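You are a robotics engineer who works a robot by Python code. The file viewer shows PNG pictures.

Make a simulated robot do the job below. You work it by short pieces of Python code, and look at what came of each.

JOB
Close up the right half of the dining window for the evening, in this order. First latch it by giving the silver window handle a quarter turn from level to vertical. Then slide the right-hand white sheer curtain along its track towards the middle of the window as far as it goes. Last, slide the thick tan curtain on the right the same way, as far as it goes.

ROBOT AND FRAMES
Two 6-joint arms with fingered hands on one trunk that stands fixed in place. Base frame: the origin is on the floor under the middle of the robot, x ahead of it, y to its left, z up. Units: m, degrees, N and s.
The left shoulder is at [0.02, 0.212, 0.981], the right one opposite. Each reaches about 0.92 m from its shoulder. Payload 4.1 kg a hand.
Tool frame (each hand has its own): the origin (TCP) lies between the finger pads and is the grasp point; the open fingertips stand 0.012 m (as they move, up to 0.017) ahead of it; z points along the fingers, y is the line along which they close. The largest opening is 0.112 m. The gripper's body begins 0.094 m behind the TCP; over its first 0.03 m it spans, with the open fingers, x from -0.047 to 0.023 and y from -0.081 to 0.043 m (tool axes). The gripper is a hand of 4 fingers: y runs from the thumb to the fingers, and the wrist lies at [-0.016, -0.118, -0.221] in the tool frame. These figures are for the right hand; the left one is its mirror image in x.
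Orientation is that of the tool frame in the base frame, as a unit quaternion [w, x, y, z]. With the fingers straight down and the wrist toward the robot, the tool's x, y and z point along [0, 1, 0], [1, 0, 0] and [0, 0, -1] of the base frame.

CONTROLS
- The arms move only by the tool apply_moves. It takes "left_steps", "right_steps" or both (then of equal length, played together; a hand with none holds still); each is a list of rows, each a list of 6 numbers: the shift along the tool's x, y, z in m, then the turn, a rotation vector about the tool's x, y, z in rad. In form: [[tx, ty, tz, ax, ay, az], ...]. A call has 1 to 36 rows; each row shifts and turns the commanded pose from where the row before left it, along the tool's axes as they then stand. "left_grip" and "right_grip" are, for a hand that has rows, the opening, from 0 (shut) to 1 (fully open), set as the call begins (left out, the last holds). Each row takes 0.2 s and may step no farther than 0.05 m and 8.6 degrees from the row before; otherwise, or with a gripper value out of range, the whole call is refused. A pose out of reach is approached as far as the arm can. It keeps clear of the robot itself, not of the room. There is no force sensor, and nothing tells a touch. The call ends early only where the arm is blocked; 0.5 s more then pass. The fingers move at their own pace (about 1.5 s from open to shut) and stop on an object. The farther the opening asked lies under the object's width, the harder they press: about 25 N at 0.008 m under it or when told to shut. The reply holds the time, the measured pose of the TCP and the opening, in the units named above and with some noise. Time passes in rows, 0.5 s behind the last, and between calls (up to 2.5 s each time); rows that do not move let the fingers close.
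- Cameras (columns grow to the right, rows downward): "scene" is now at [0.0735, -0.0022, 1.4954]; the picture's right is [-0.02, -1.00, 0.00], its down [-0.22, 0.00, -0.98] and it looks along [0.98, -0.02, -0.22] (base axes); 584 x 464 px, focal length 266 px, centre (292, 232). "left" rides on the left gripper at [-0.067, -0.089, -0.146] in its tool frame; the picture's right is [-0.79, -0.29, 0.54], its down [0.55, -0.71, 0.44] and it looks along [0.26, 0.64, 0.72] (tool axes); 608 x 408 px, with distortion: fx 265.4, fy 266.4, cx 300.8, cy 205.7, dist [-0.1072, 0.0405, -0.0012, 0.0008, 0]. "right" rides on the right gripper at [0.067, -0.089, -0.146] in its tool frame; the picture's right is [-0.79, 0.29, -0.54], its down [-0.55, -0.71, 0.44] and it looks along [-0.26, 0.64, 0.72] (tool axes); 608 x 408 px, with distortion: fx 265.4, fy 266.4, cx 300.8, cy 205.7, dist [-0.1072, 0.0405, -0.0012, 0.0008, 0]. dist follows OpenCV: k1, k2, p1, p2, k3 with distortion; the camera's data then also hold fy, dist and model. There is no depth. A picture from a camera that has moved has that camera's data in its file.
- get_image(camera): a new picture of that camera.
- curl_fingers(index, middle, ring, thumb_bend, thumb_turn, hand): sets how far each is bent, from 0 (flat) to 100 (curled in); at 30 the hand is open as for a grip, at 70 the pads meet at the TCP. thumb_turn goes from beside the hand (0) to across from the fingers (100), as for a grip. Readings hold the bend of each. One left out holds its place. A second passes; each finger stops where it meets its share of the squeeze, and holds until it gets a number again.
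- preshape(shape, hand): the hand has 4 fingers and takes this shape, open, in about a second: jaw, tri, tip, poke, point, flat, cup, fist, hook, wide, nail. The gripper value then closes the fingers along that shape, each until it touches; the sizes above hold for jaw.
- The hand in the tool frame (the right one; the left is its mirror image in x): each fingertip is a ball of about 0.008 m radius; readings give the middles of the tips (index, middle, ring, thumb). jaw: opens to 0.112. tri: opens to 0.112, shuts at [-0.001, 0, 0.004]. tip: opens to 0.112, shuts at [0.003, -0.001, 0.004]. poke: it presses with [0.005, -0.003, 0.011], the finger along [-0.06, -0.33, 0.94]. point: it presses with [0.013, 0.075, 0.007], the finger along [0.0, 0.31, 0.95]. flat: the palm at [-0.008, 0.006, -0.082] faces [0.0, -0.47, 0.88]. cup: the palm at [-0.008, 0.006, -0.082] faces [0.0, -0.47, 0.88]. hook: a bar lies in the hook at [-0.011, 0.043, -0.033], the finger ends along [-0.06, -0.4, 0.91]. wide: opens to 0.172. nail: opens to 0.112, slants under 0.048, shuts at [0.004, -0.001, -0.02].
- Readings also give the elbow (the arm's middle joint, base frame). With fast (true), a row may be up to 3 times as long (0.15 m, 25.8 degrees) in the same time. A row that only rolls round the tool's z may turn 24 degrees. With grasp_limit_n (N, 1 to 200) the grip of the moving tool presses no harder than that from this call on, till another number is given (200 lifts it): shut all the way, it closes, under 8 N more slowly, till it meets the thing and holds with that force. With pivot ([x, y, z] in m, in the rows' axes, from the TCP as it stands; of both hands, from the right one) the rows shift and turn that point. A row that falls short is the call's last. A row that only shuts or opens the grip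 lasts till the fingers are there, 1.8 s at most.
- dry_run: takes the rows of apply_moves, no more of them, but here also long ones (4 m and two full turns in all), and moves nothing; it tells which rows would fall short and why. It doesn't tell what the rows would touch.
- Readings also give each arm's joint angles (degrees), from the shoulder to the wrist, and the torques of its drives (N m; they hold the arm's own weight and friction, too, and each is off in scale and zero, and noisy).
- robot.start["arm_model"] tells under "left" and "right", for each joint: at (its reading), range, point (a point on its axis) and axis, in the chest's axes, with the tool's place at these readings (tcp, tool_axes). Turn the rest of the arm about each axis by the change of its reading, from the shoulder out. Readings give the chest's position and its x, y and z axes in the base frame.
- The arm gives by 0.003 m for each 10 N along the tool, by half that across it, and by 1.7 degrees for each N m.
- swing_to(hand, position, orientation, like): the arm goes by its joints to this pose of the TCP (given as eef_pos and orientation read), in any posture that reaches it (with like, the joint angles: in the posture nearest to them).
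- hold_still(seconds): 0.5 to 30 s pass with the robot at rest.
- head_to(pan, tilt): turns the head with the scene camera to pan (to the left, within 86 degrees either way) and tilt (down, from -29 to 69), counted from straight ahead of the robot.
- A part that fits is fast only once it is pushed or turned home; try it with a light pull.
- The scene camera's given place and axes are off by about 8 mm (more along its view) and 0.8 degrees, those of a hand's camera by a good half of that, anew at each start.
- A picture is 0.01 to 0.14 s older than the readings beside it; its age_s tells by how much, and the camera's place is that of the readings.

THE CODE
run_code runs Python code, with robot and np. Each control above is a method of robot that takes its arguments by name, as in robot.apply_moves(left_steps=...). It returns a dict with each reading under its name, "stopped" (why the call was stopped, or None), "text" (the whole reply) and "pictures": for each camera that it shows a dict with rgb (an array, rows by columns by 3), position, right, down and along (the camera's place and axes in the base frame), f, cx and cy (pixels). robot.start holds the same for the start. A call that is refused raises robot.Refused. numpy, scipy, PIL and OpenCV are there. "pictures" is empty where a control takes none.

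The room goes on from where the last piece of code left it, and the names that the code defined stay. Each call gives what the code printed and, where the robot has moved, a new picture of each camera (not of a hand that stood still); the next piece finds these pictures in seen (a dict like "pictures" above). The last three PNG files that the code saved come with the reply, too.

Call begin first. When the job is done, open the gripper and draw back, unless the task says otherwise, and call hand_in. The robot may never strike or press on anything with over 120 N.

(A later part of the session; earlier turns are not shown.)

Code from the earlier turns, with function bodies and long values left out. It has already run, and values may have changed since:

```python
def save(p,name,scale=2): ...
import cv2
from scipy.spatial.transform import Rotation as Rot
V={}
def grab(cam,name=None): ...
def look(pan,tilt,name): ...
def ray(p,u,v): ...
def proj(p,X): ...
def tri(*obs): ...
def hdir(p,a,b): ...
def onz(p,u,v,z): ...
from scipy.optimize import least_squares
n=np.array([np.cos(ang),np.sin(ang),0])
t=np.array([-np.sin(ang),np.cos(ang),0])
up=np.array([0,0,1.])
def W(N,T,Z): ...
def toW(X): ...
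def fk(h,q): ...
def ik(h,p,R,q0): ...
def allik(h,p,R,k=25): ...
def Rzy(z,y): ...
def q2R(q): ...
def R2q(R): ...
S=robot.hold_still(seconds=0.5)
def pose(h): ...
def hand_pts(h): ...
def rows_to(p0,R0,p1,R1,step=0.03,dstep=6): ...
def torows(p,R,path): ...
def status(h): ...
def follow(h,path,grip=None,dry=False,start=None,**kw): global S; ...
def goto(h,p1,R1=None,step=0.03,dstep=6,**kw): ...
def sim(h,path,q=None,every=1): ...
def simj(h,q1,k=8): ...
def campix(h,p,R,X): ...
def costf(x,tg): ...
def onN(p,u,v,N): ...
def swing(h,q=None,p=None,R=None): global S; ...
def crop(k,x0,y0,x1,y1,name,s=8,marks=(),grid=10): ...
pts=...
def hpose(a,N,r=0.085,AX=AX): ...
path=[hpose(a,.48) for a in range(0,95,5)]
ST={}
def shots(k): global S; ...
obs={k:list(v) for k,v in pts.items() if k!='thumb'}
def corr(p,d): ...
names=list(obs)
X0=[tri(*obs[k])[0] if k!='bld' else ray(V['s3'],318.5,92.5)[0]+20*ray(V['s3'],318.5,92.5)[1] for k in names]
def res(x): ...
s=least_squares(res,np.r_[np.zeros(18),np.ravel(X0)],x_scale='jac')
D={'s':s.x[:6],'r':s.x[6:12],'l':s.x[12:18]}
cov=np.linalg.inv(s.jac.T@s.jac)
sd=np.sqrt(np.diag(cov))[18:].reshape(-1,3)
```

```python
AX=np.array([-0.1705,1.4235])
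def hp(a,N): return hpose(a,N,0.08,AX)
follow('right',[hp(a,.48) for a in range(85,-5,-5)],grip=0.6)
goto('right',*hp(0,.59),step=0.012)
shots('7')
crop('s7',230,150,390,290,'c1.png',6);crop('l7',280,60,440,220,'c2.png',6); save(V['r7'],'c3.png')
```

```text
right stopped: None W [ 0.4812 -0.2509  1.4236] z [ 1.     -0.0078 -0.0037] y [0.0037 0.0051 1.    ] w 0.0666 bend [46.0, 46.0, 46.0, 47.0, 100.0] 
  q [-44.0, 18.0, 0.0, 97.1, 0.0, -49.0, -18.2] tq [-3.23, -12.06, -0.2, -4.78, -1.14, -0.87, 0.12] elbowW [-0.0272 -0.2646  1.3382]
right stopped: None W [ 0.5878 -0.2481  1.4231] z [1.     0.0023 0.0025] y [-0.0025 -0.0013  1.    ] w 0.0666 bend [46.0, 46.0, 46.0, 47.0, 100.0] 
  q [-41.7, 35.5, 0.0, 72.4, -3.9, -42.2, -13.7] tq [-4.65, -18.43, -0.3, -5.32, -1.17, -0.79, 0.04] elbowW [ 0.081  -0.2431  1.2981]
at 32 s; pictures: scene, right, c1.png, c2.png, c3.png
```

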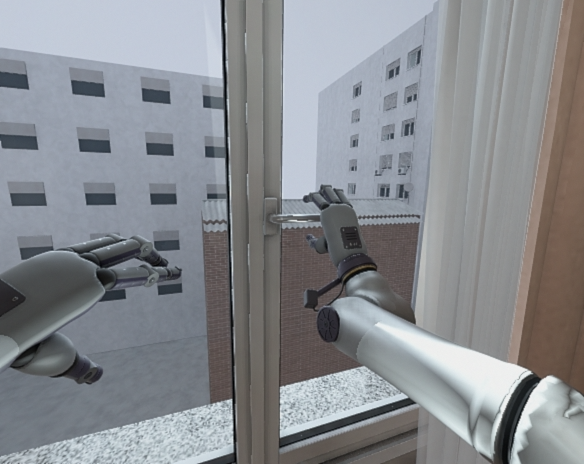

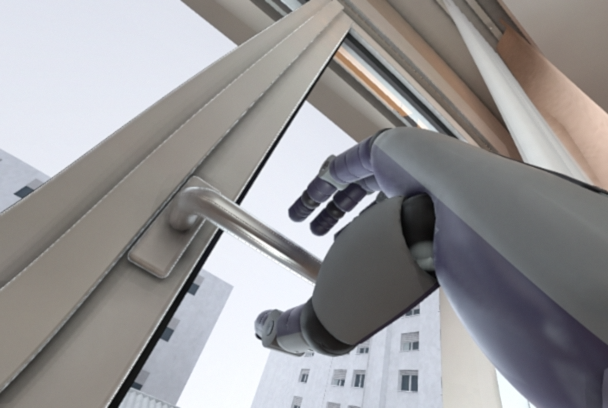

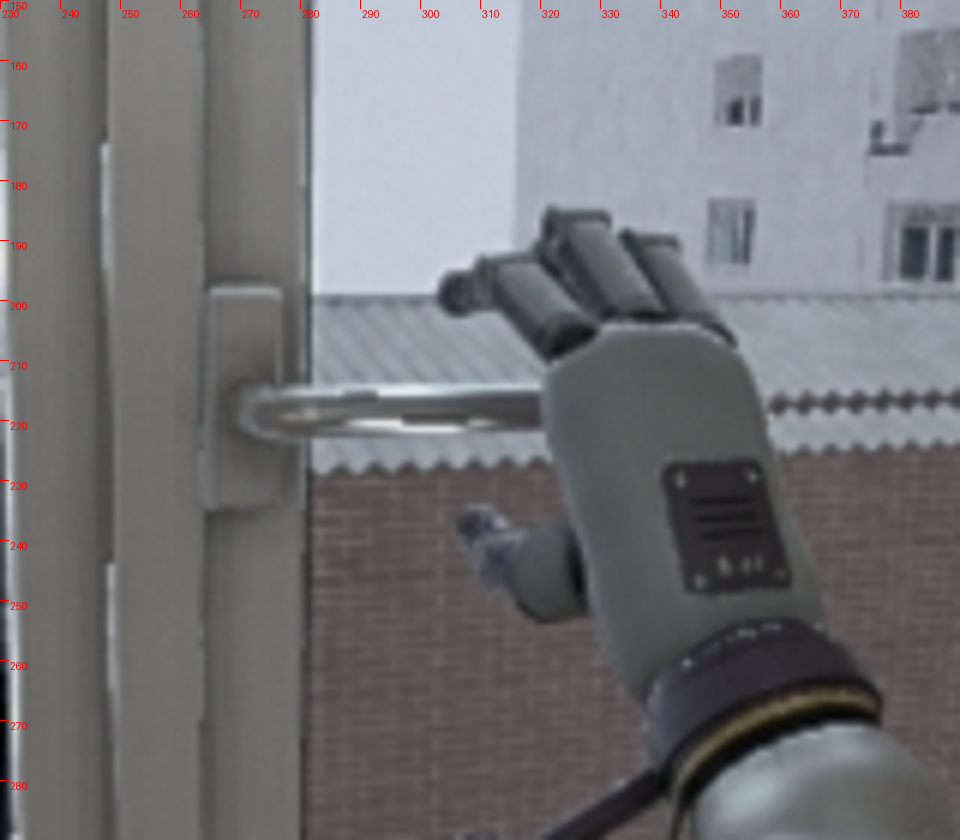

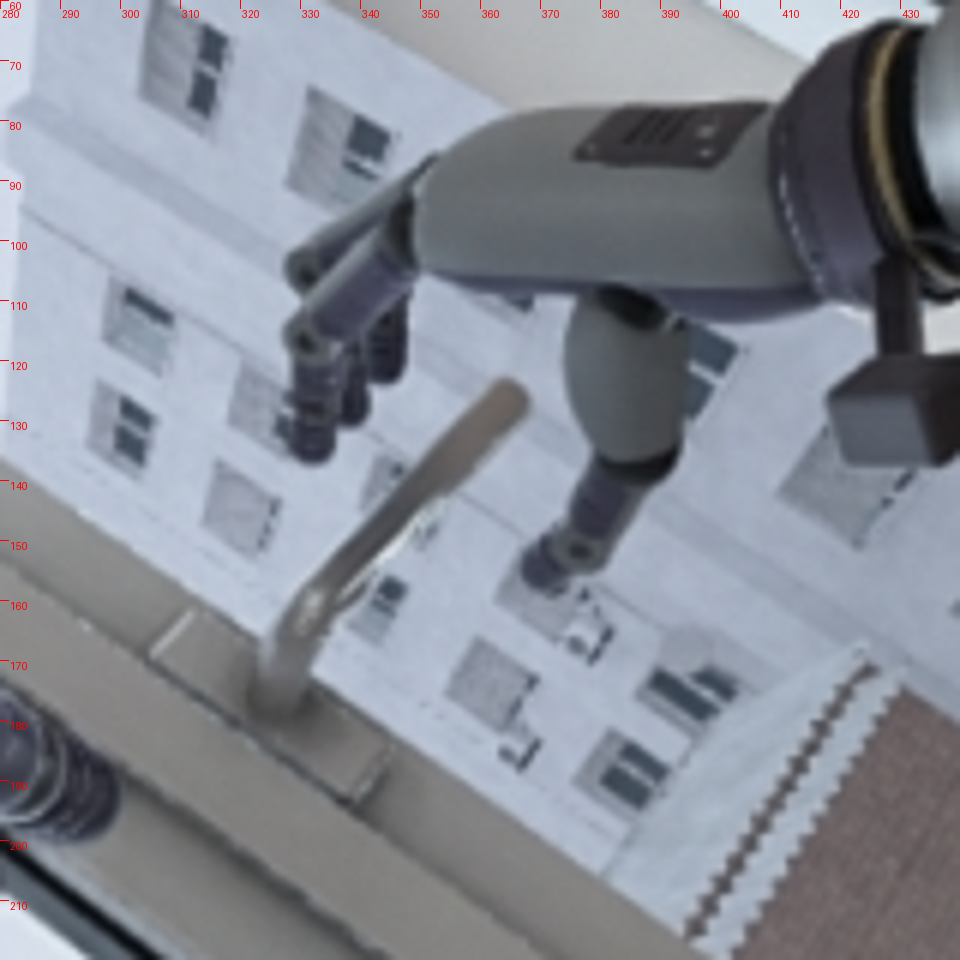

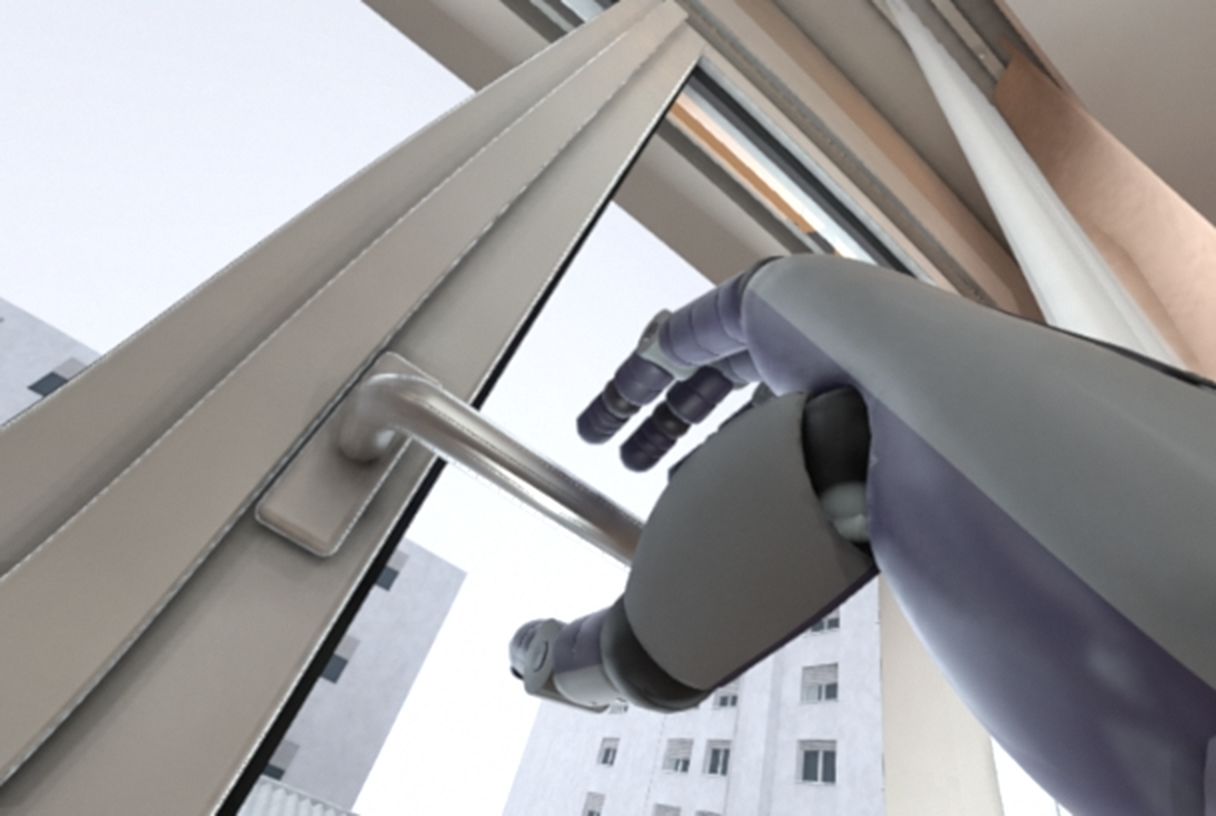

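```python
goto('right',*hp(0,.593))
def grip(h,g,**kw):
    global S
    S=robot.apply_moves(**{h+'_steps':[[0]*6],h+'_grip':g},**kw); status(h)
grip('right',0,grasp_limit_n=20)
shots('8'); status('right'); print(S['right_fingertips'])
crop('s8',230,150,390,290,'c1.png',6);crop('l8',280,60,440,220,'c2.png',6)
```

```text
right stopped: None W [ 0.5933 -0.2511  1.4237] z [1.     0.0004 0.0019] y [-0.0019  0.0006  1.    ] w 0.0666 bend [46.0, 46.0, 46.0, 47.0, 100.0] 
  q [-41.5, 36.4, 0.0, 70.5, -3.7, -41.2, -14.1] tq [-4.68, -18.99, -0.27, -5.14, -1.04, -0.79, 0.08] elbowW [ 0.0825 -0.2429  1.2976]
right stopped: None W [ 0.5951 -0.2511  1.4222] z [ 1.      0.001  -0.0013] y [ 0.0013 -0.0025  1.    ] w 0.0066 bend [71.0, 72.0, 69.0, 67.0, 100.0] 
  q [-41.5, 36.6, 0.0, 70.4, -3.6, -41.1, -14.1] tq [-5.85, -21.38, -0.21, -5.3, -1.22, -1.13, 0.05] elbowW [ 0.084  -0.2432  1.2985]
right stopped: None W [ 0.595  -0.251   1.4222] z [ 1.     -0.0009 -0.0001] y [ 0.0001 -0.0032  1.    ] w 0.0055 bend [71.0, 72.0, 70.0, 68.0, 100.0] 
  q [-41.5, 36.5, 0.0, 70.4, -3.6, -41.2, -14.1] tq [-5.41, -21.24, -0.16, -5.74, -1.38, -1.22, 0.09] elbowW [ 0.084  -0.2432  1.2985]
[[0.0069, 0.0072, 0.0032], [-0.0112, 0.0034, 0.0031], [-0.0278, 0.0104, -0.0018], [0.0008, -0.0056, 0.0012]]
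at 36 s; pictures: scene, right, c1.png, c2.png
```

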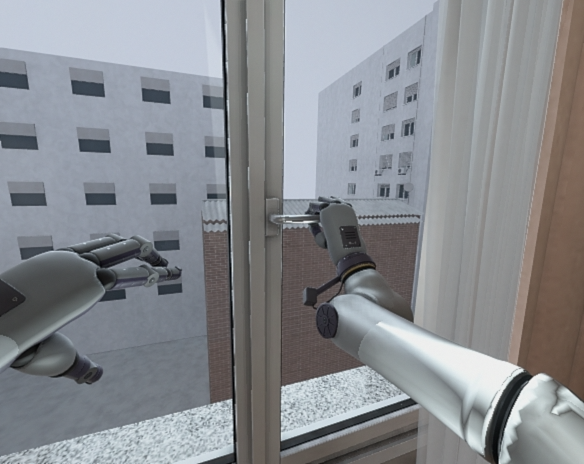

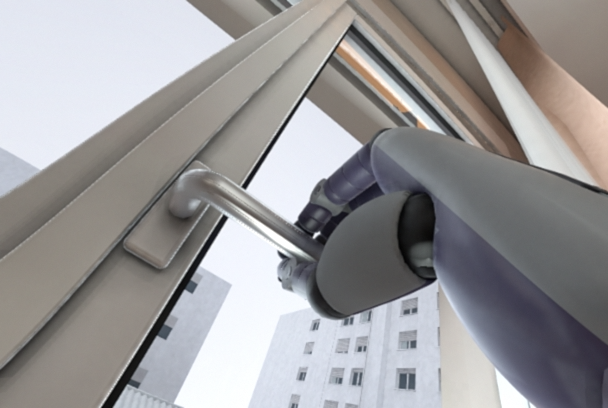

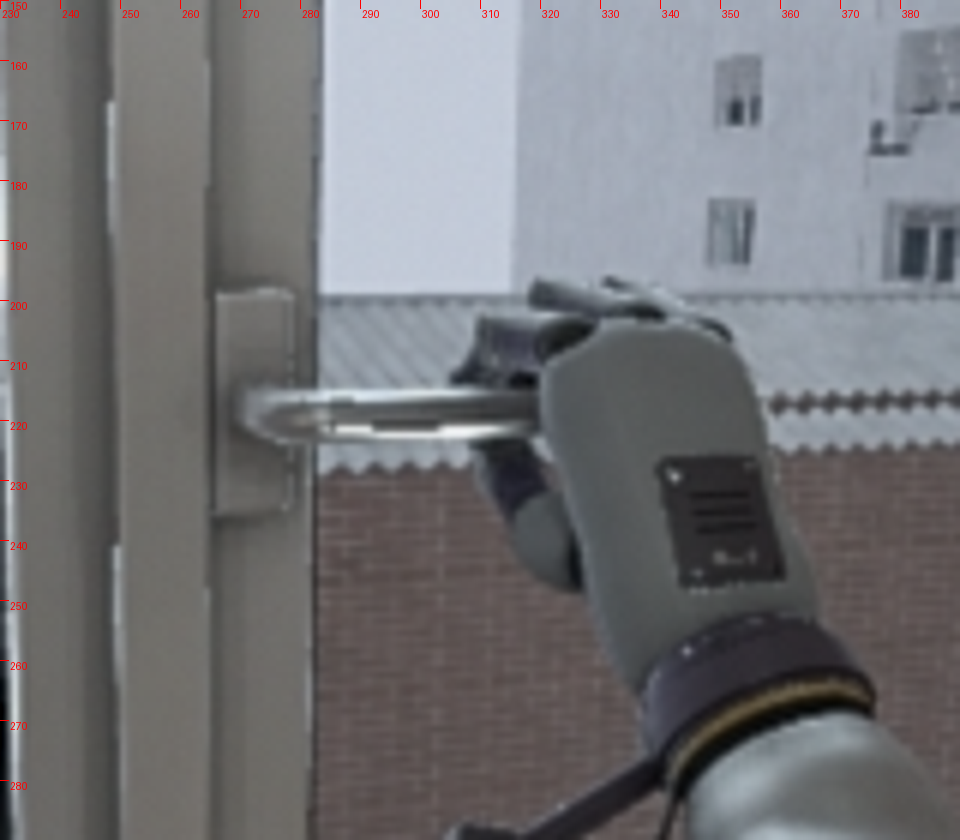

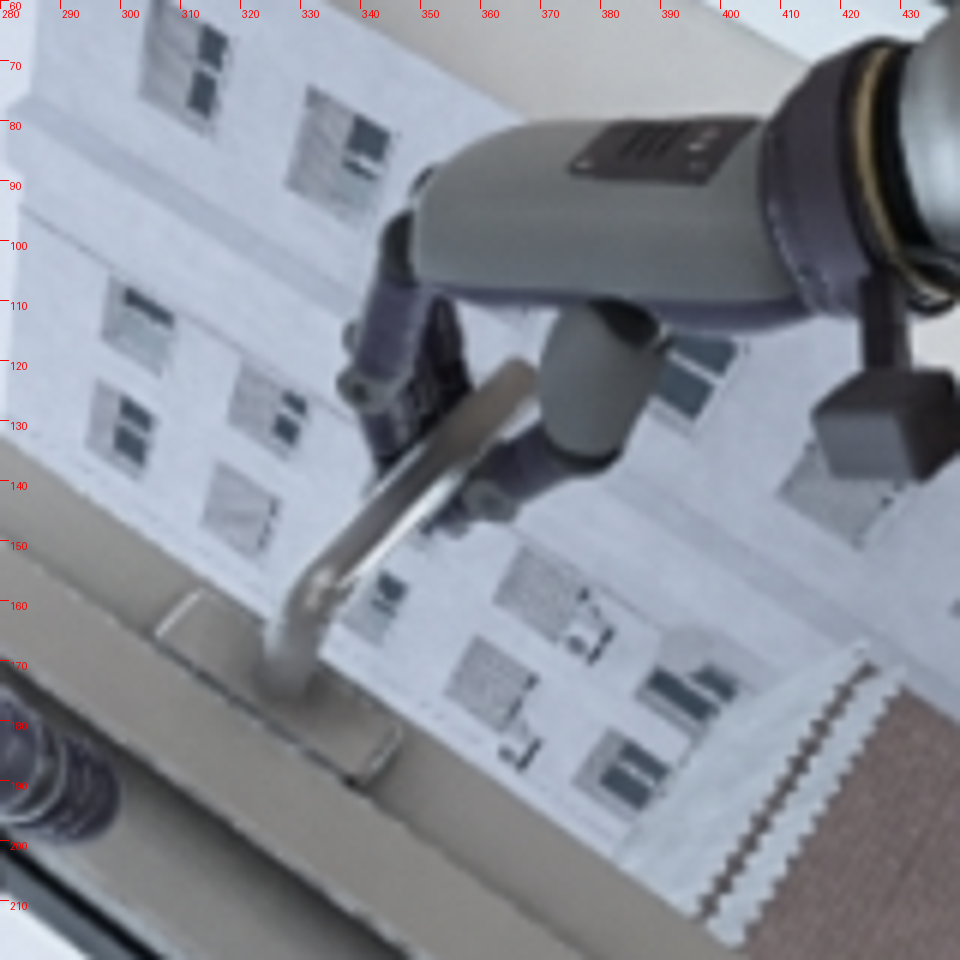

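```python
def C(k): return corr(V[k],D[k[0]])
def shift(k0,k1,box):
    x0,y0,x1,y1=box
    a=cv2.cvtColor(np.asarray(V[k0]['rgb']).astype(np.uint8),cv2.COLOR_RGB2GRAY);b=cv2.cvtColor(np.asarray(V[k1]['rgb']).astype(np.uint8),cv2.COLOR_RGB2GRAY)
    s=8;m=12
    A=cv2.resize(a[y0:y1,x0:x1],None,fx=s,fy=s,interpolation=cv2.INTER_CUBIC);B=cv2.resize(b[y0-m:y1+m,x0-m:x1+m],None,fx=s,fy=s,interpolation=cv2.INTER_CUBIC)
    r=cv2.matchTemplate(B,A,cv2.TM_CCOEFF_NORMED);_,mx,_,l=cv2.minMaxLoc(r);return np.array(l)/s-m,mx
def sash(k):
    out=[]
    for c,box in(('l',(300,163,316,175)),('l',(333,182,349,197)),('s',(260,190,280,206))):
        d,mx=shift(c+'3',c+k,box); J=(proj(C(c+'3'),W(.622,-.17,1.42))-proj(C(c+'3'),W(.632,-.17,1.42)))/10
        out.append((c,d,round(mx,2),'open mm %.1f'%(d@J/(J@J))))
    print(k,out)
sash('7');sash('8')
```

```text
7 [('l', array([0., 0.]), 0.99, 'open mm 0.0'), ('l', array([0., 0.]), 0.99, 'open mm 0.0'), ('s', array([ 0.375, -0.125]), 0.94, 'open mm 2.1')]
8 [('l', array([ 0.75 , -3.375]), 0.96, 'open mm 10.8'), ('l', array([ 1.5  , -3.125]), 0.94, 'open mm 10.9'), ('s', array([1.375, 0.625]), 0.86, 'open mm 11.1')]
at 36 s; pictures: none, as the robot has not moved
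```

```python
def rel(h,rows,g=None,**kw):
    global S
    a={h+'_steps':[[float(x) for x in r] for r in rows]}
    if g is not None: a[h+'_grip']=g
    S=robot.apply_moves(**a,**kw); status(h)
rel('right',[[0,0,.003,0,0,0]]*4); shots('9'); sash('9')
rel('right',[[0,0,.002,0,0,0]]*2); shots('10'); sash('10'); print(S['right_fingertips'])
crop('l10',280,60,440,220,'c2.png',6)
```

```text
right stopped: None W [ 0.6087 -0.2504  1.424 ] z [ 1.     -0.0015  0.0025] y [-0.0025 -0.0013  1.    ] w 0.0027 bend [71.0, 72.0, 70.0, 69.0, 100.0] 
  q [-41.4, 39.2, 0.0, 66.1, -3.9, -39.6, -13.8] tq [-5.64, -24.15, -0.19, -5.6, -1.28, -1.37, 0.11] elbowW [ 0.101  -0.2374  1.2907]
9 [('l', array([ 0.125, -0.5  ]), 0.96, 'open mm 1.6'), ('l', array([ 0.25, -0.5 ]), 0.92, 'open mm 1.8'), ('s', array([ 0.125, -0.125]), 0.9, 'open mm 0.4')]
right stopped: None W [ 0.6104 -0.2509  1.4238] z [ 1.     -0.0003  0.0032] y [-0.0032 -0.0001  1.    ] w 0.0027 bend [71.0, 72.0, 70.0, 69.0, 100.0] 
  q [-41.4, 39.8, 0.0, 65.1, -3.9, -39.3, -13.8] tq [-6.12, -22.89, -0.28, -6.16, -1.61, -1.47, 0.18] elbowW [ 0.1027 -0.2372  1.2896]
10 [('l', array([-0.125, -0.125]), 0.98, 'open mm 0.2'), ('l', array([0.   , 0.125]), 0.96, 'open mm -0.4'), ('s', array([ 0.125, -0.125]), 0.93, 'open mm 0.4')]
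[[0.0068, 0.0064, 0.0024], [-0.0112, 0.003, 0.0016], [-0.0278, 0.0104, -0.0018], [0.0005, -0.003, -0.0006]]
at 39 s; pictures: scene, right, c2.png
```

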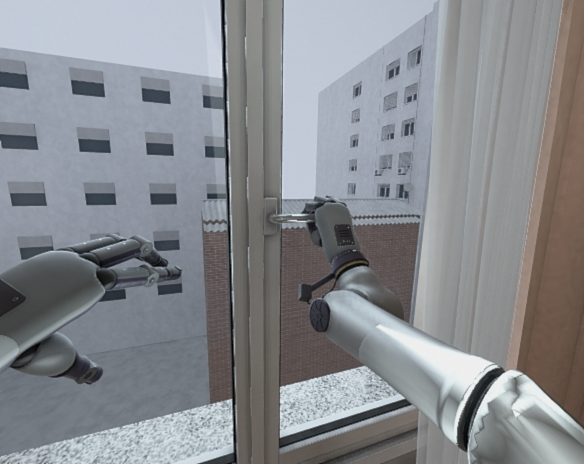

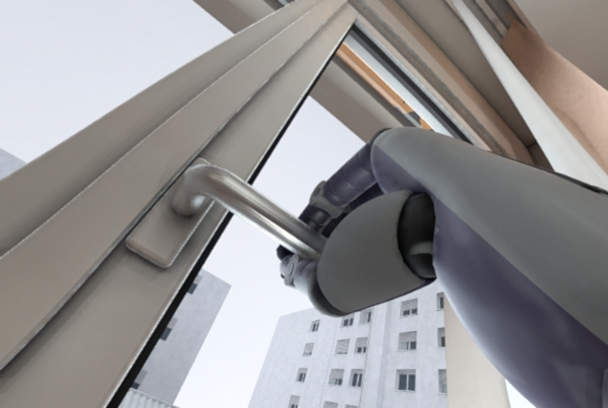

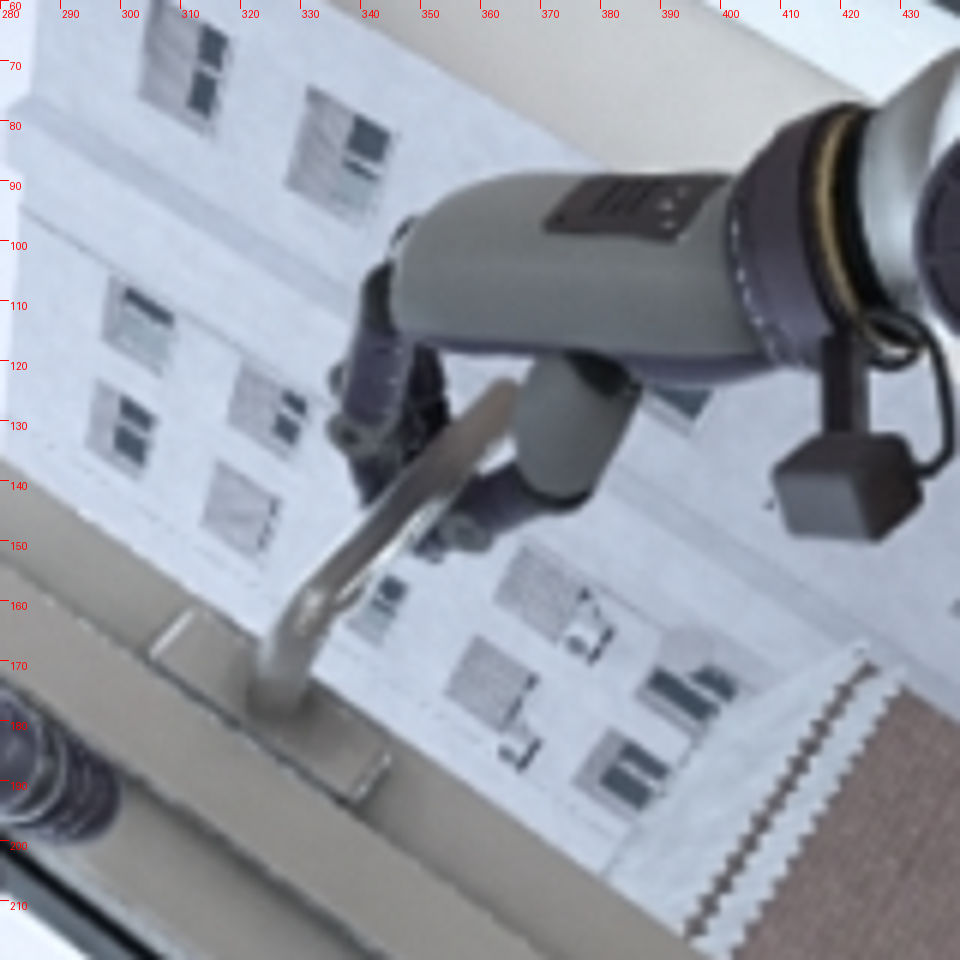

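```python
def turn(deg,step=3):
    k=int(np.ceil(abs(deg)/step)); rel('right',[[0,0,0,0,0,np.radians(deg/k)]]*k,pivot=[0.0803,0,0])
turn(30); shots('11'); sash('11'); print(S['right_fingertips'])
crop('l11',280,100,440,260,'c2.png',6)
```

```text
right stopped: None W [ 0.6113 -0.241   1.3832] z [1.     0.0001 0.0017] y [-0.0014 -0.5028  0.8644] w 0.0011 bend [70.0, 72.0, 70.0, 71.0, 100.0] 
  q [-46.9, 41.3, 0.0, 65.7, 28.3, -47.0, -15.3] tq [-4.8, -19.14, -0.16, -4.02, -1.21, -0.39, 0.03] elbowW [ 0.1058 -0.2115  1.2864]
11 [('l', array([ 0.   , -0.375]), 0.97, 'open mm 1.1'), ('l', array([ 0.25, -0.25]), 0.9, 'open mm 1.0'), ('s', array([0.25 , 0.125]), 0.9, 'open mm 2.1')]
[[0.0072, 0.0077, 0.003], [-0.0114, 0.0034, 0.0029], [-0.0278, 0.0104, -0.0018], [0.0, -0.0013, 0.0001]]
at 42 s; pictures: scene, right, c2.png
```

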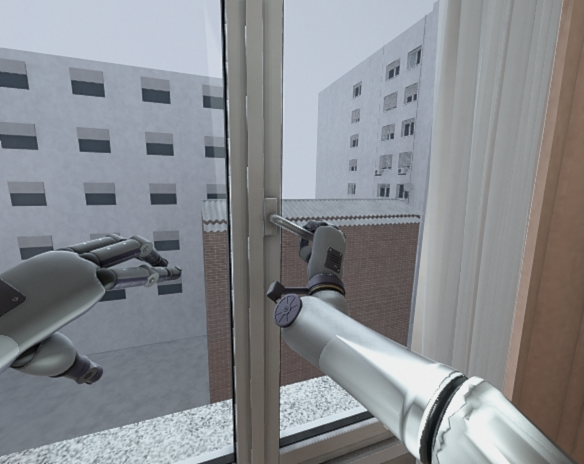

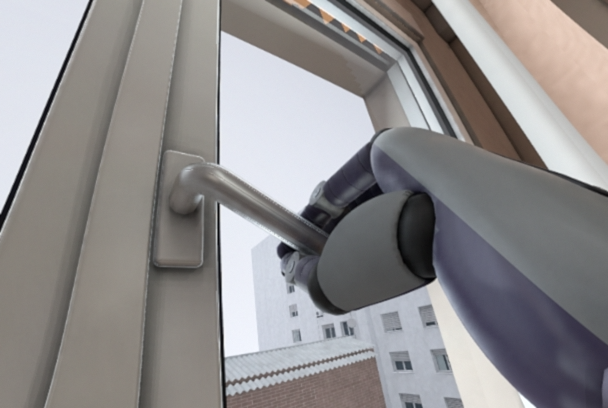

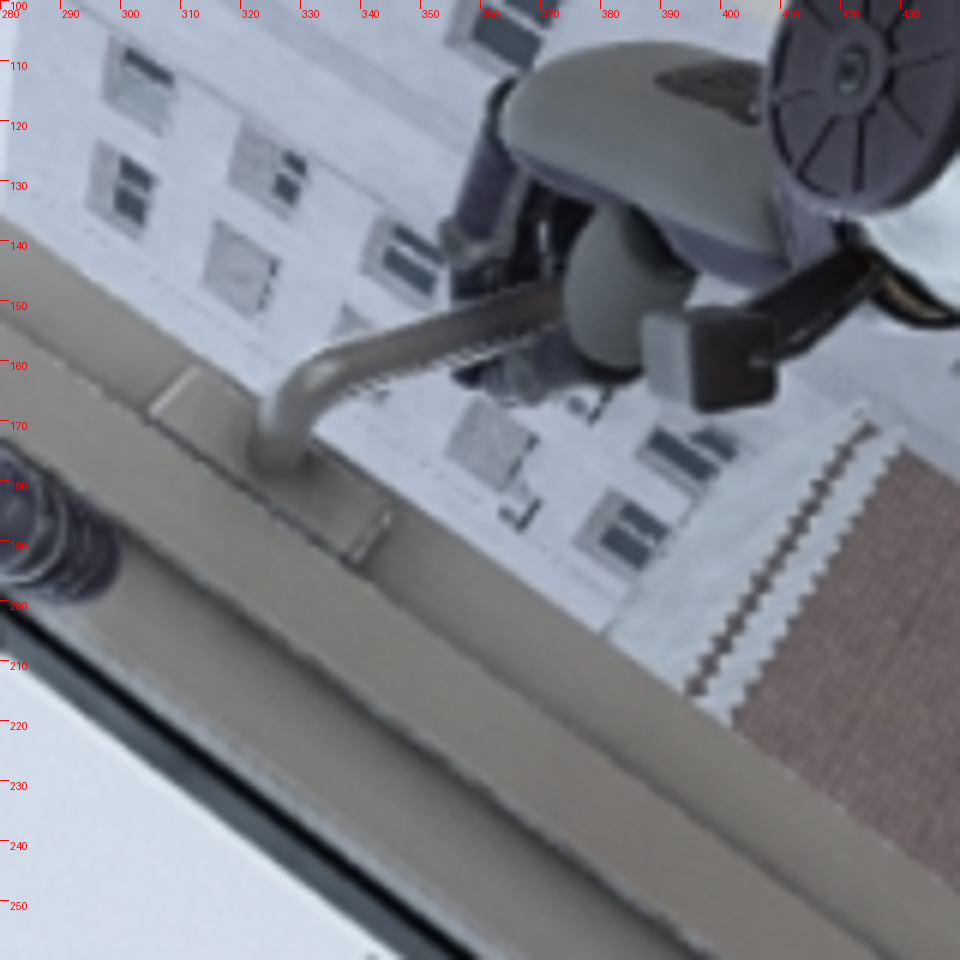

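```python
p,R=pose('left'); path=rows_to(p,R,p+0.09*t+0.02*up,R); sim('left',path); follow('left',path,dry=True)
follow('left',path)
rel('right',[[0,0,.002,0,0,0]])
turn(30); shots('12'); sash('12'); print(S['right_fingertips'])
```

```text
0 [-73. -42.   0. 129. -88.  69.  46.] e0.000 elb [0.26 0.45 1.19] w5 [0.21 0.23 1.39] w6 [0.26 0.19 1.39]
1 [-86. -44.   0. 127. -89.  82.  43.] e0.000 elb [0.31 0.43 1.18] w5 [0.21 0.26 1.39] w6 [0.26 0.21 1.4 ]
2 [-110.  -45.    0.  124.  -93.  106.   39.] e0.000 elb [0.38 0.37 1.18] w5 [0.21 0.28 1.4 ] w6 [0.26 0.23 1.4 ]
3 [-119.  -45.    0.  122.  -96.  115.   35.] e0.011 elb [0.4  0.34 1.18] w5 [0.21 0.29 1.41] w6 [0.27 0.25 1.41]
left hand would fall short: row 4 (row 4: joint 5 at its end (1 is at the shoulder); short by 0.016 m and 0.0 degrees; another posture of the arm reaches the last pose)
left fingertips at the last pose, as now bent (base frame): [[0.284, 0.315, 1.409], [0.286, 0.337, 1.418], [0.284, 0.358, 1.428], [0.211, 0.366, 1.317]]
left stopped: None W [0.4022 0.1272 1.3649] z [ 0.7639 -0.3452 -0.5452] y [ 0.2827 -0.5804  0.7637] w 0.1116 bend [30.0, 30.0, 30.0, 30.0, 97.0] 
  q [-118.8, -45.1, 0.0, 123.1, -95.6, 114.2, 36.6] tq [-1.35, 12.02, -0.14, -4.23, -0.82, -0.85, 0.14] elbowW [0.4022 0.3384 1.1814]
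right stopped: None W [ 0.6131 -0.2421  1.3846] z [1.     0.0007 0.0019] y [-0.0013 -0.4999  0.8661] w 0.0007 bend [70.0, 72.0, 70.0, 71.0, 100.0] 
  q [-46.8, 41.5, 0.0, 65.2, 28.2, -46.7, -15.3] tq [-4.19, -20.04, -0.37, -5.16, -1.5, -0.57, 0.04] elbowW [ 0.1058 -0.2103  1.2885]
right stopped: None W [ 0.6137 -0.2111  1.3555] z [ 1.      0.0038 -0.0006] y [ 0.0035 -0.8644  0.5028] w 0.0 bend [70.0, 72.0, 70.0, 73.0, 100.0] 
  q [-52.1, 44.9, 0.0, 56.6, 58.8, -51.3, -16.4] tq [-5.17, -20.19, -0.39, -3.9, -1.27, 0.14, -0.07] elbowW [ 0.1153 -0.1783  1.2865]
12 [('l', array([10.125, 12.   ]), 0.57, 'open mm -23.4'), ('l', array([ 12., -12.]), 0.42, 'open mm 49.2'), ('s', array([0.125, 0.   ]), 0.91, 'open mm 0.8')]
[[0.0072, 0.0077, 0.003], [-0.0106, 0.0029, 0.0038], [-0.0278, 0.0104, -0.0018], [-0.0002, -0.0012, 0.0004]]
at 47 s; pictures: scene, right, left
```

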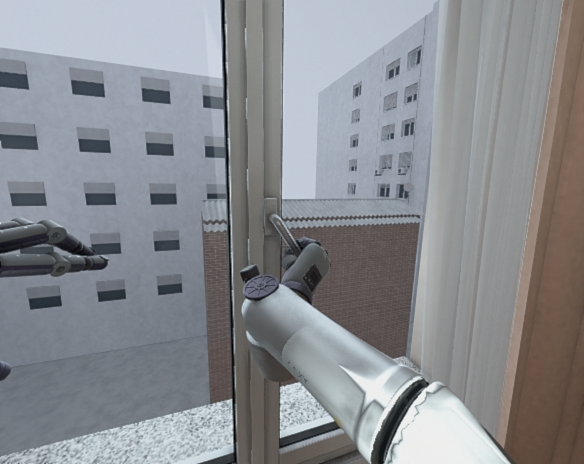

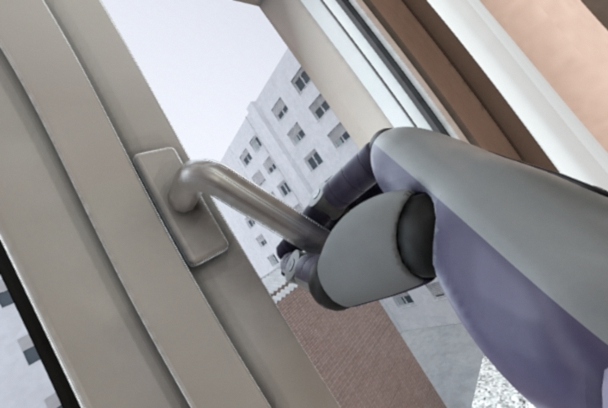

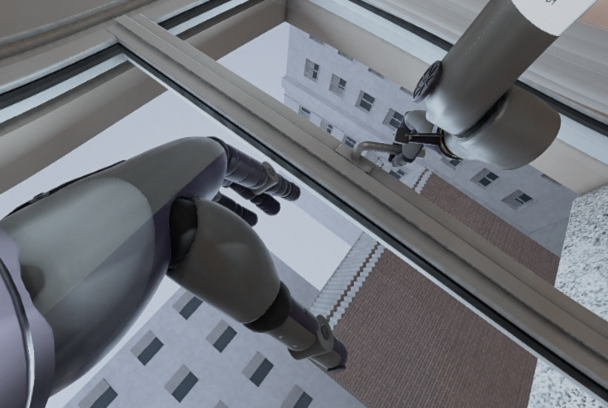

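```python
look(50,15,'b2'); look(45,-25,'a2'); look(75,20,'d2')
print(shift('a','a2',(130,20,200,80)),shift('a','a2',(60,20,140,80)),shift('b','b2',(20,20,130,120)))
robot.head_to(pan=15,tilt=10)
```

```text
(array([0.   , 0.125]), 0.9977272152900696) (array([0.  , 0.25]), 0.9975144863128662) (array([0. , 1.5]), 0.9981090426445007)
at 55 s; pictures: scene, b2.png, a2.png, d2.png
```

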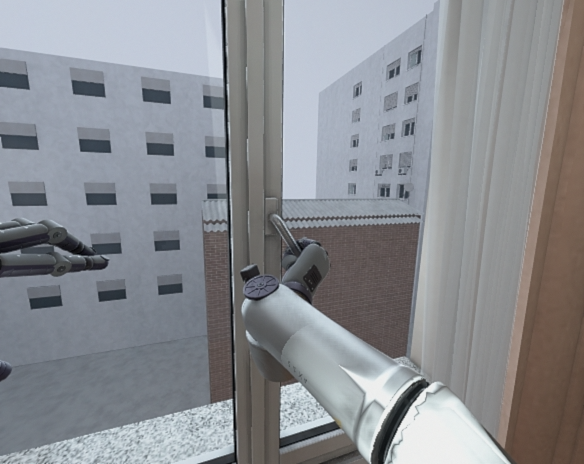

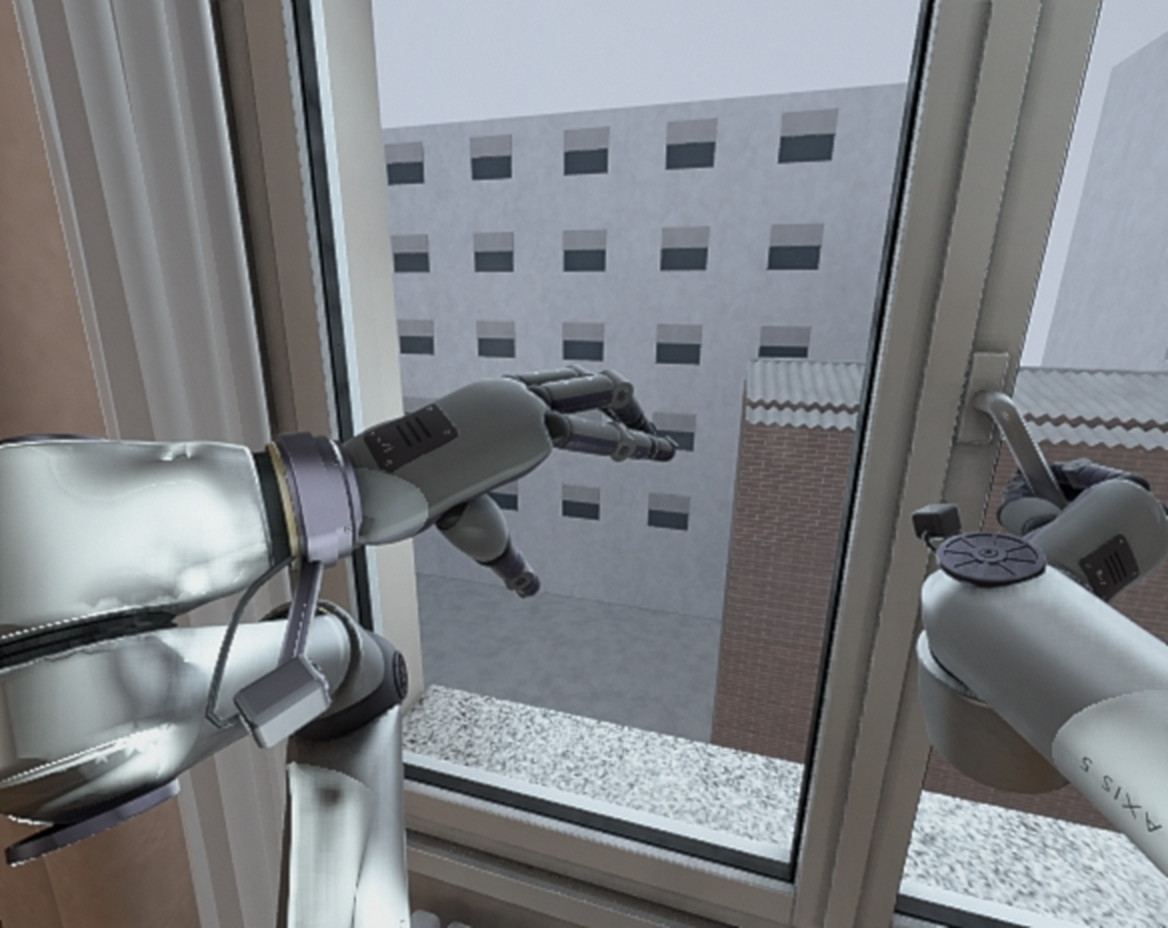

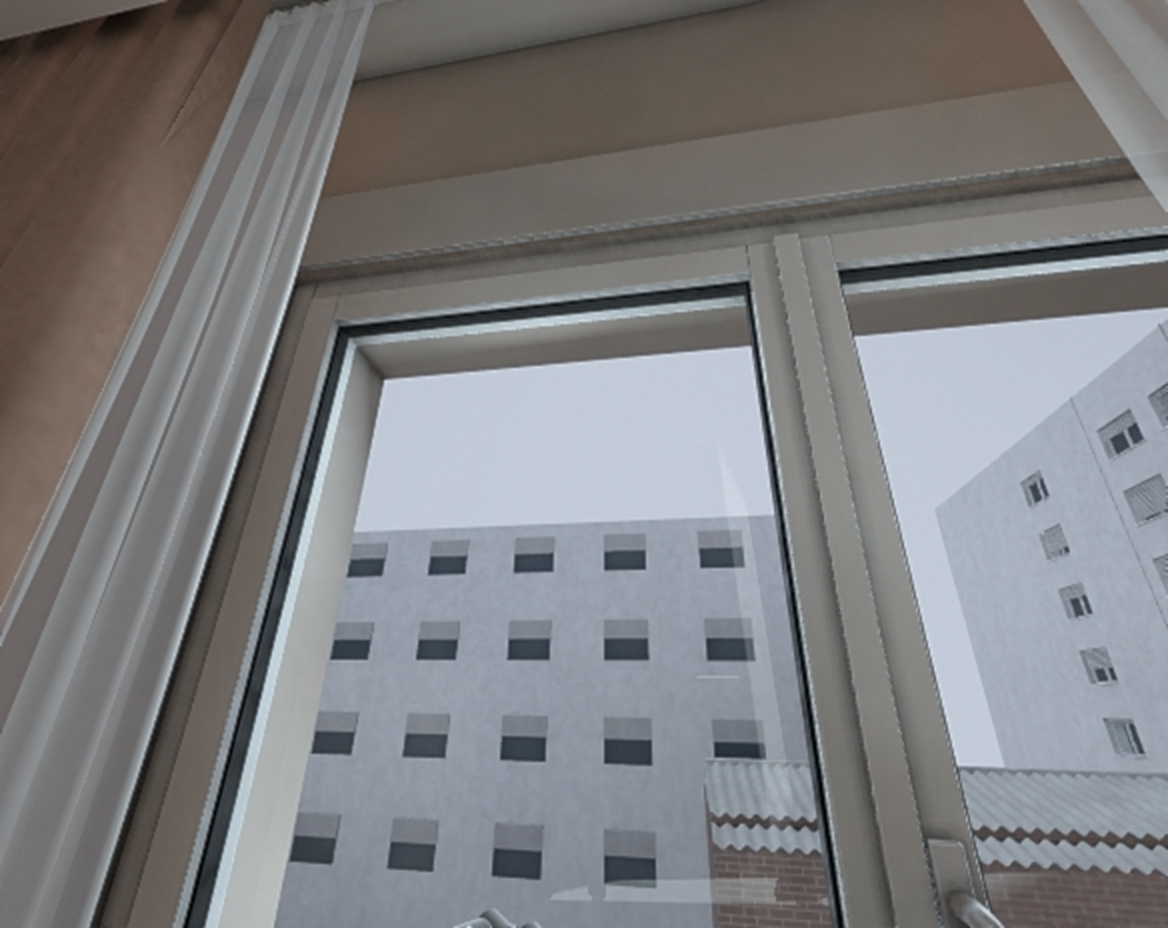

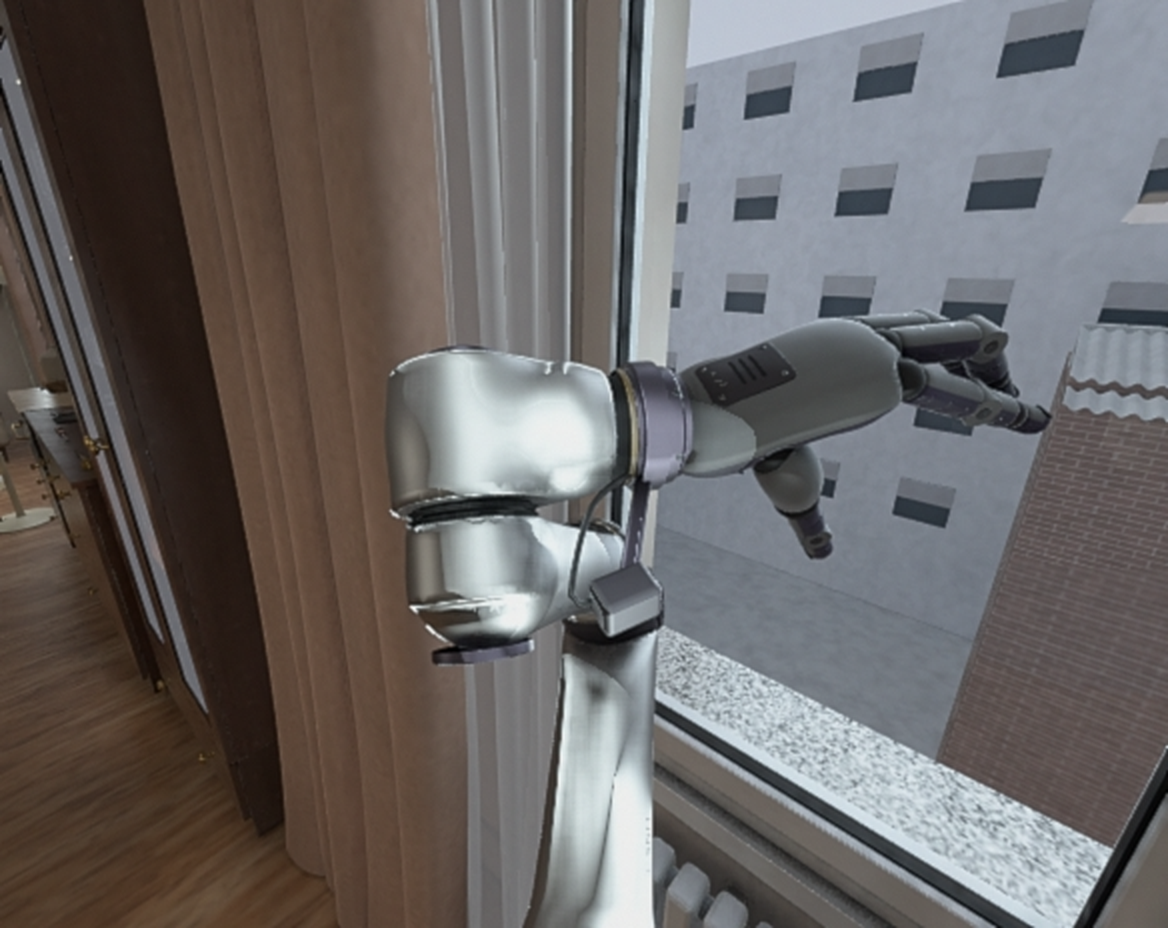

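```python
turn(21); turn(9,1.5); shots('13'); print(S['right_fingertips'])
crop('s13',220,170,340,290,'c1.png',7);crop('l13',300,100,460,240,'c2.png',6); save(V['r13'],'c3.png')
```

```text
right stopped: None W [ 0.6137 -0.1856  1.3448] z [1.     0.0031 0.0005] y [ 0.0029 -0.9876  0.1569] w 0.0 bend [70.0, 72.0, 70.0, 74.0, 100.0] 
  q [-54.8, 48.0, 0.0, 45.5, 80.7, -55.0, -19.0] tq [-6.54, -20.69, -0.39, -4.18, -0.99, 0.46, -0.02] elbowW [ 0.1256 -0.1576  1.2748]
right stopped: None W [ 0.6148 -0.1697  1.3424] z [ 1.     -0.0005 -0.0018] y [-0.0005 -1.      0.0009] w 0.0 bend [70.0, 72.0, 70.0, 74.0, 100.0] 
  q [-56.0, 50.1, 0.0, 38.9, 89.8, -57.8, -20.9] tq [-3.41, -24.12, -0.39, -5.68, -1.42, 0.0, 0.01] elbowW [ 0.1336 -0.1466  1.2663]
[[0.0071, 0.0072, 0.0051], [-0.0106, 0.0029, 0.0038], [-0.0278, 0.0104, -0.0018], [-0.0002, -0.0012, 0.0004]]
at 58 s; pictures: scene, right, c1.png, c2.png, c3.png
```

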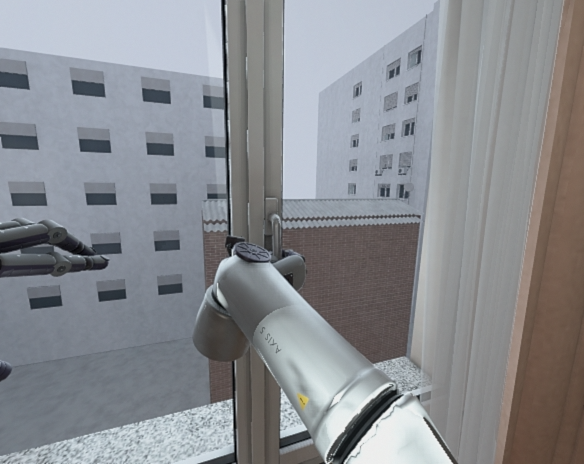

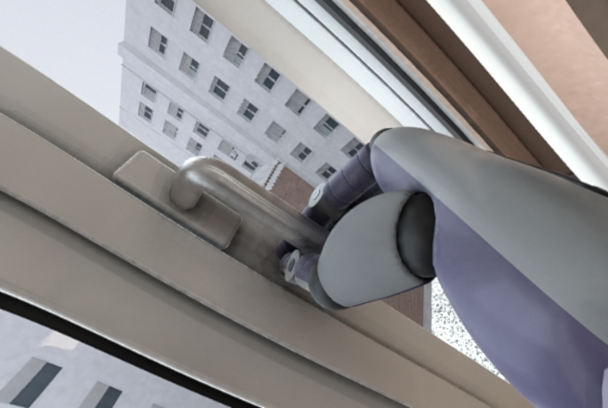

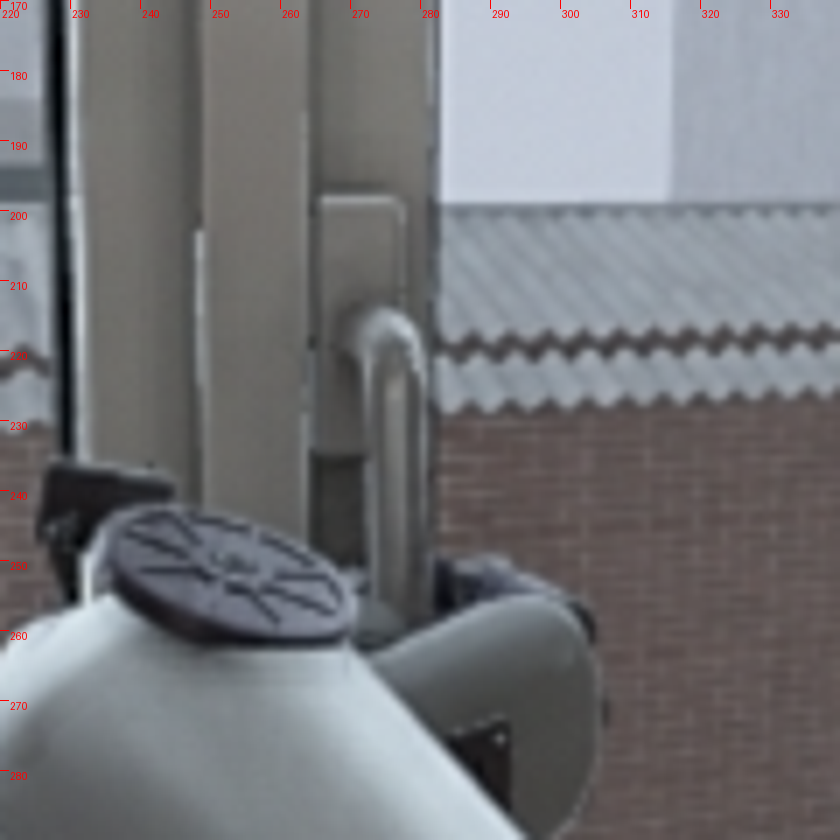

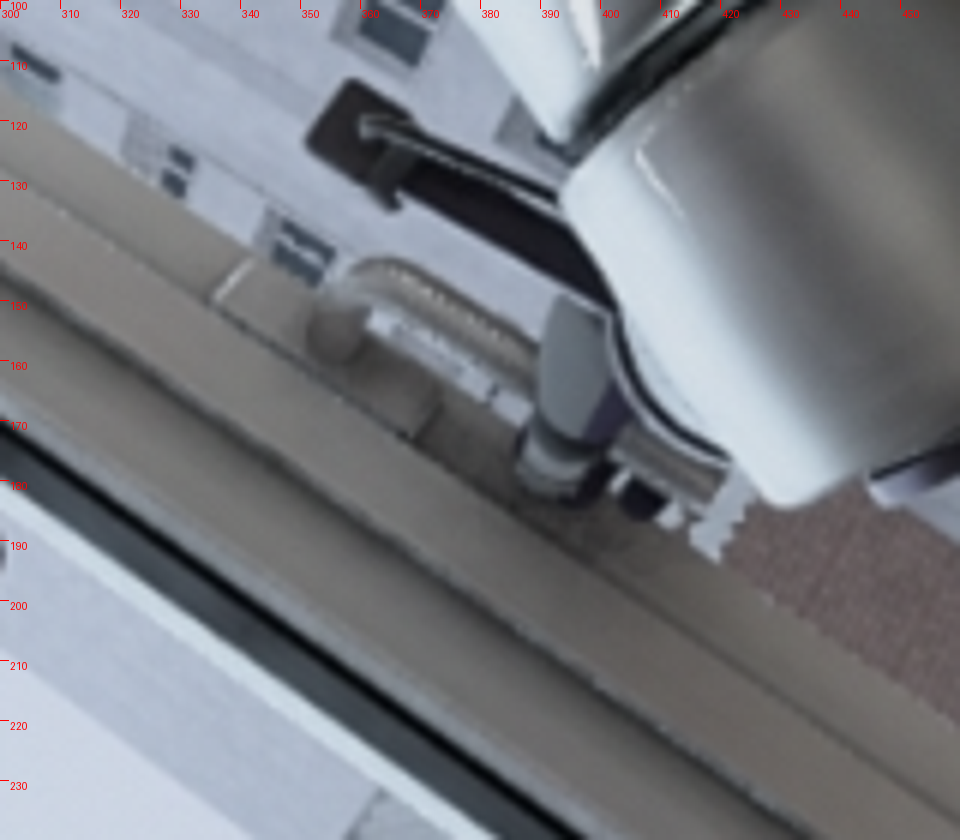

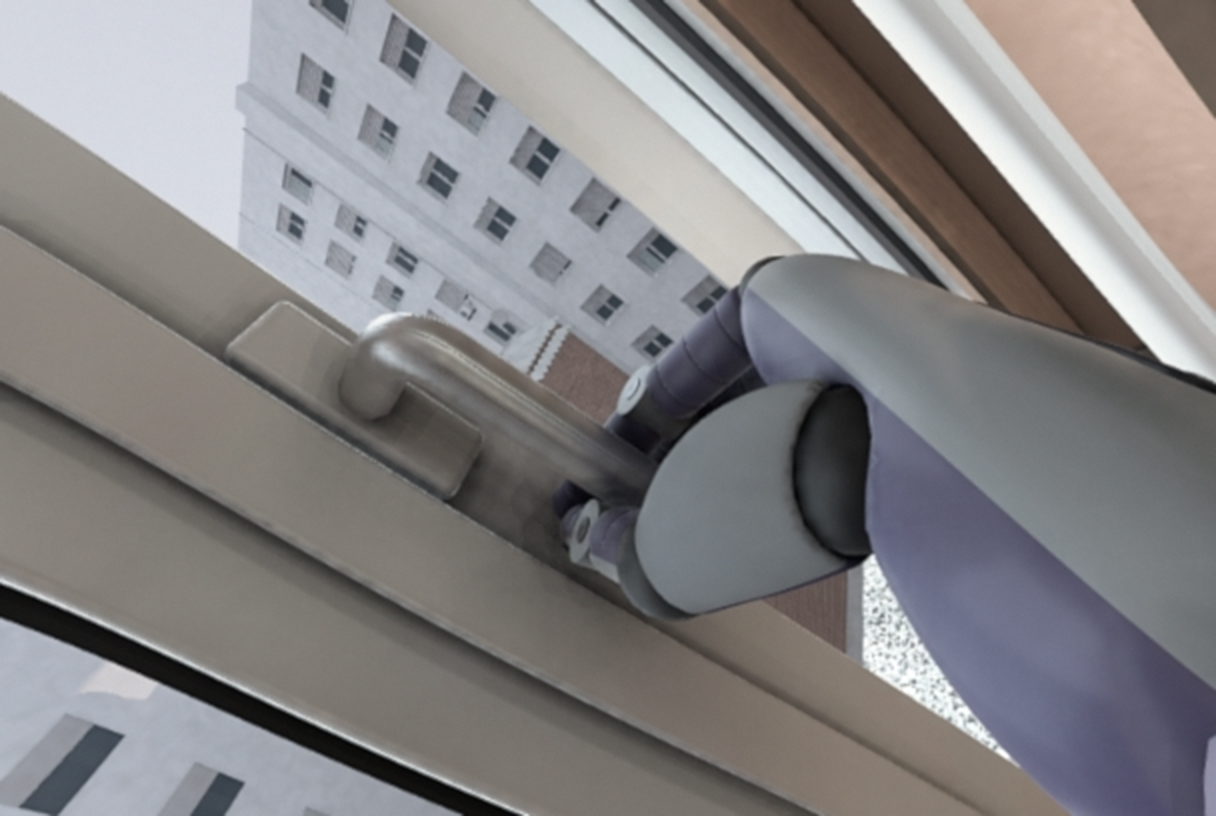

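```python
for k in ['7','10','11','12','13']:
    print(k,shift('s3','s'+k,(260,190,280,206))[0],shift('s3','s'+k,(330,80,380,150))[0],shift('s3','s'+k,(205,80,235,130))[0],shift('s3','s'+k,(272,80,292,130))[0])
for z in (1.41,1.38,1.345): print(proj(C('s13'),W(.587,-.1705,z)),proj(C('r13'),W(.587,-.1705,z)))
turn(3,1); shots('14'); print(S['right_fingertips'])
crop('s14',220,170,340,290,'c1.png',7);crop('r13',100,130,350,310,'c2.png',4,marks=[W(.587,-.1705,z) for z in(1.41,1.38,1.345)]);crop('r14',100,130,350,310,'c3.png',4,marks=[W(.587,-.1705,z) for z in(1.41,1.38,1.345)])
```

```text
7 [ 0.375 -0.125] [0. 0.] [0. 0.] [0.    0.125]
10 [ 0.125 -0.125] [0. 0.] [0. 0.] [ 0.    -5.125]
11 [0.25  0.125] [0. 0.] [0. 0.] [ 0. 12.]
12 [0.125 0.   ] [0. 0.] [0. 0.] [ 0. 12.]
13 [1.125 0.   ] [0.375 0.   ] [0.375 0.   ] [  0.875 -12.   ]
[276.3517 225.6182] [219.8541 179.0183]
[276.318  240.1446] [266.2884 210.2997]
[276.2794 256.7349] [315.4957 243.1225]
right stopped: None W [ 0.6145 -0.1677  1.3429] z [ 1.     -0.0001  0.0014] y [ 0.     -0.9987 -0.0515] w 0.0 bend [70.0, 72.0, 70.0, 74.0, 100.0] 
  q [-56.0, 51.0, 0.0, 36.1, 92.8, -58.6, -21.6] tq [-5.15, -23.38, -0.21, -4.91, -1.14, 0.62, -0.02] elbowW [ 0.14   -0.1451  1.2626]
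[[0.0071, 0.0072, 0.0051], [-0.0106, 0.0029, 0.0038], [-0.0278, 0.0104, -0.0018], [-0.0002, -0.0012, 0.0004]]
at 60 s; pictures: scene, right, c1.png, c2.png, c3.png
```

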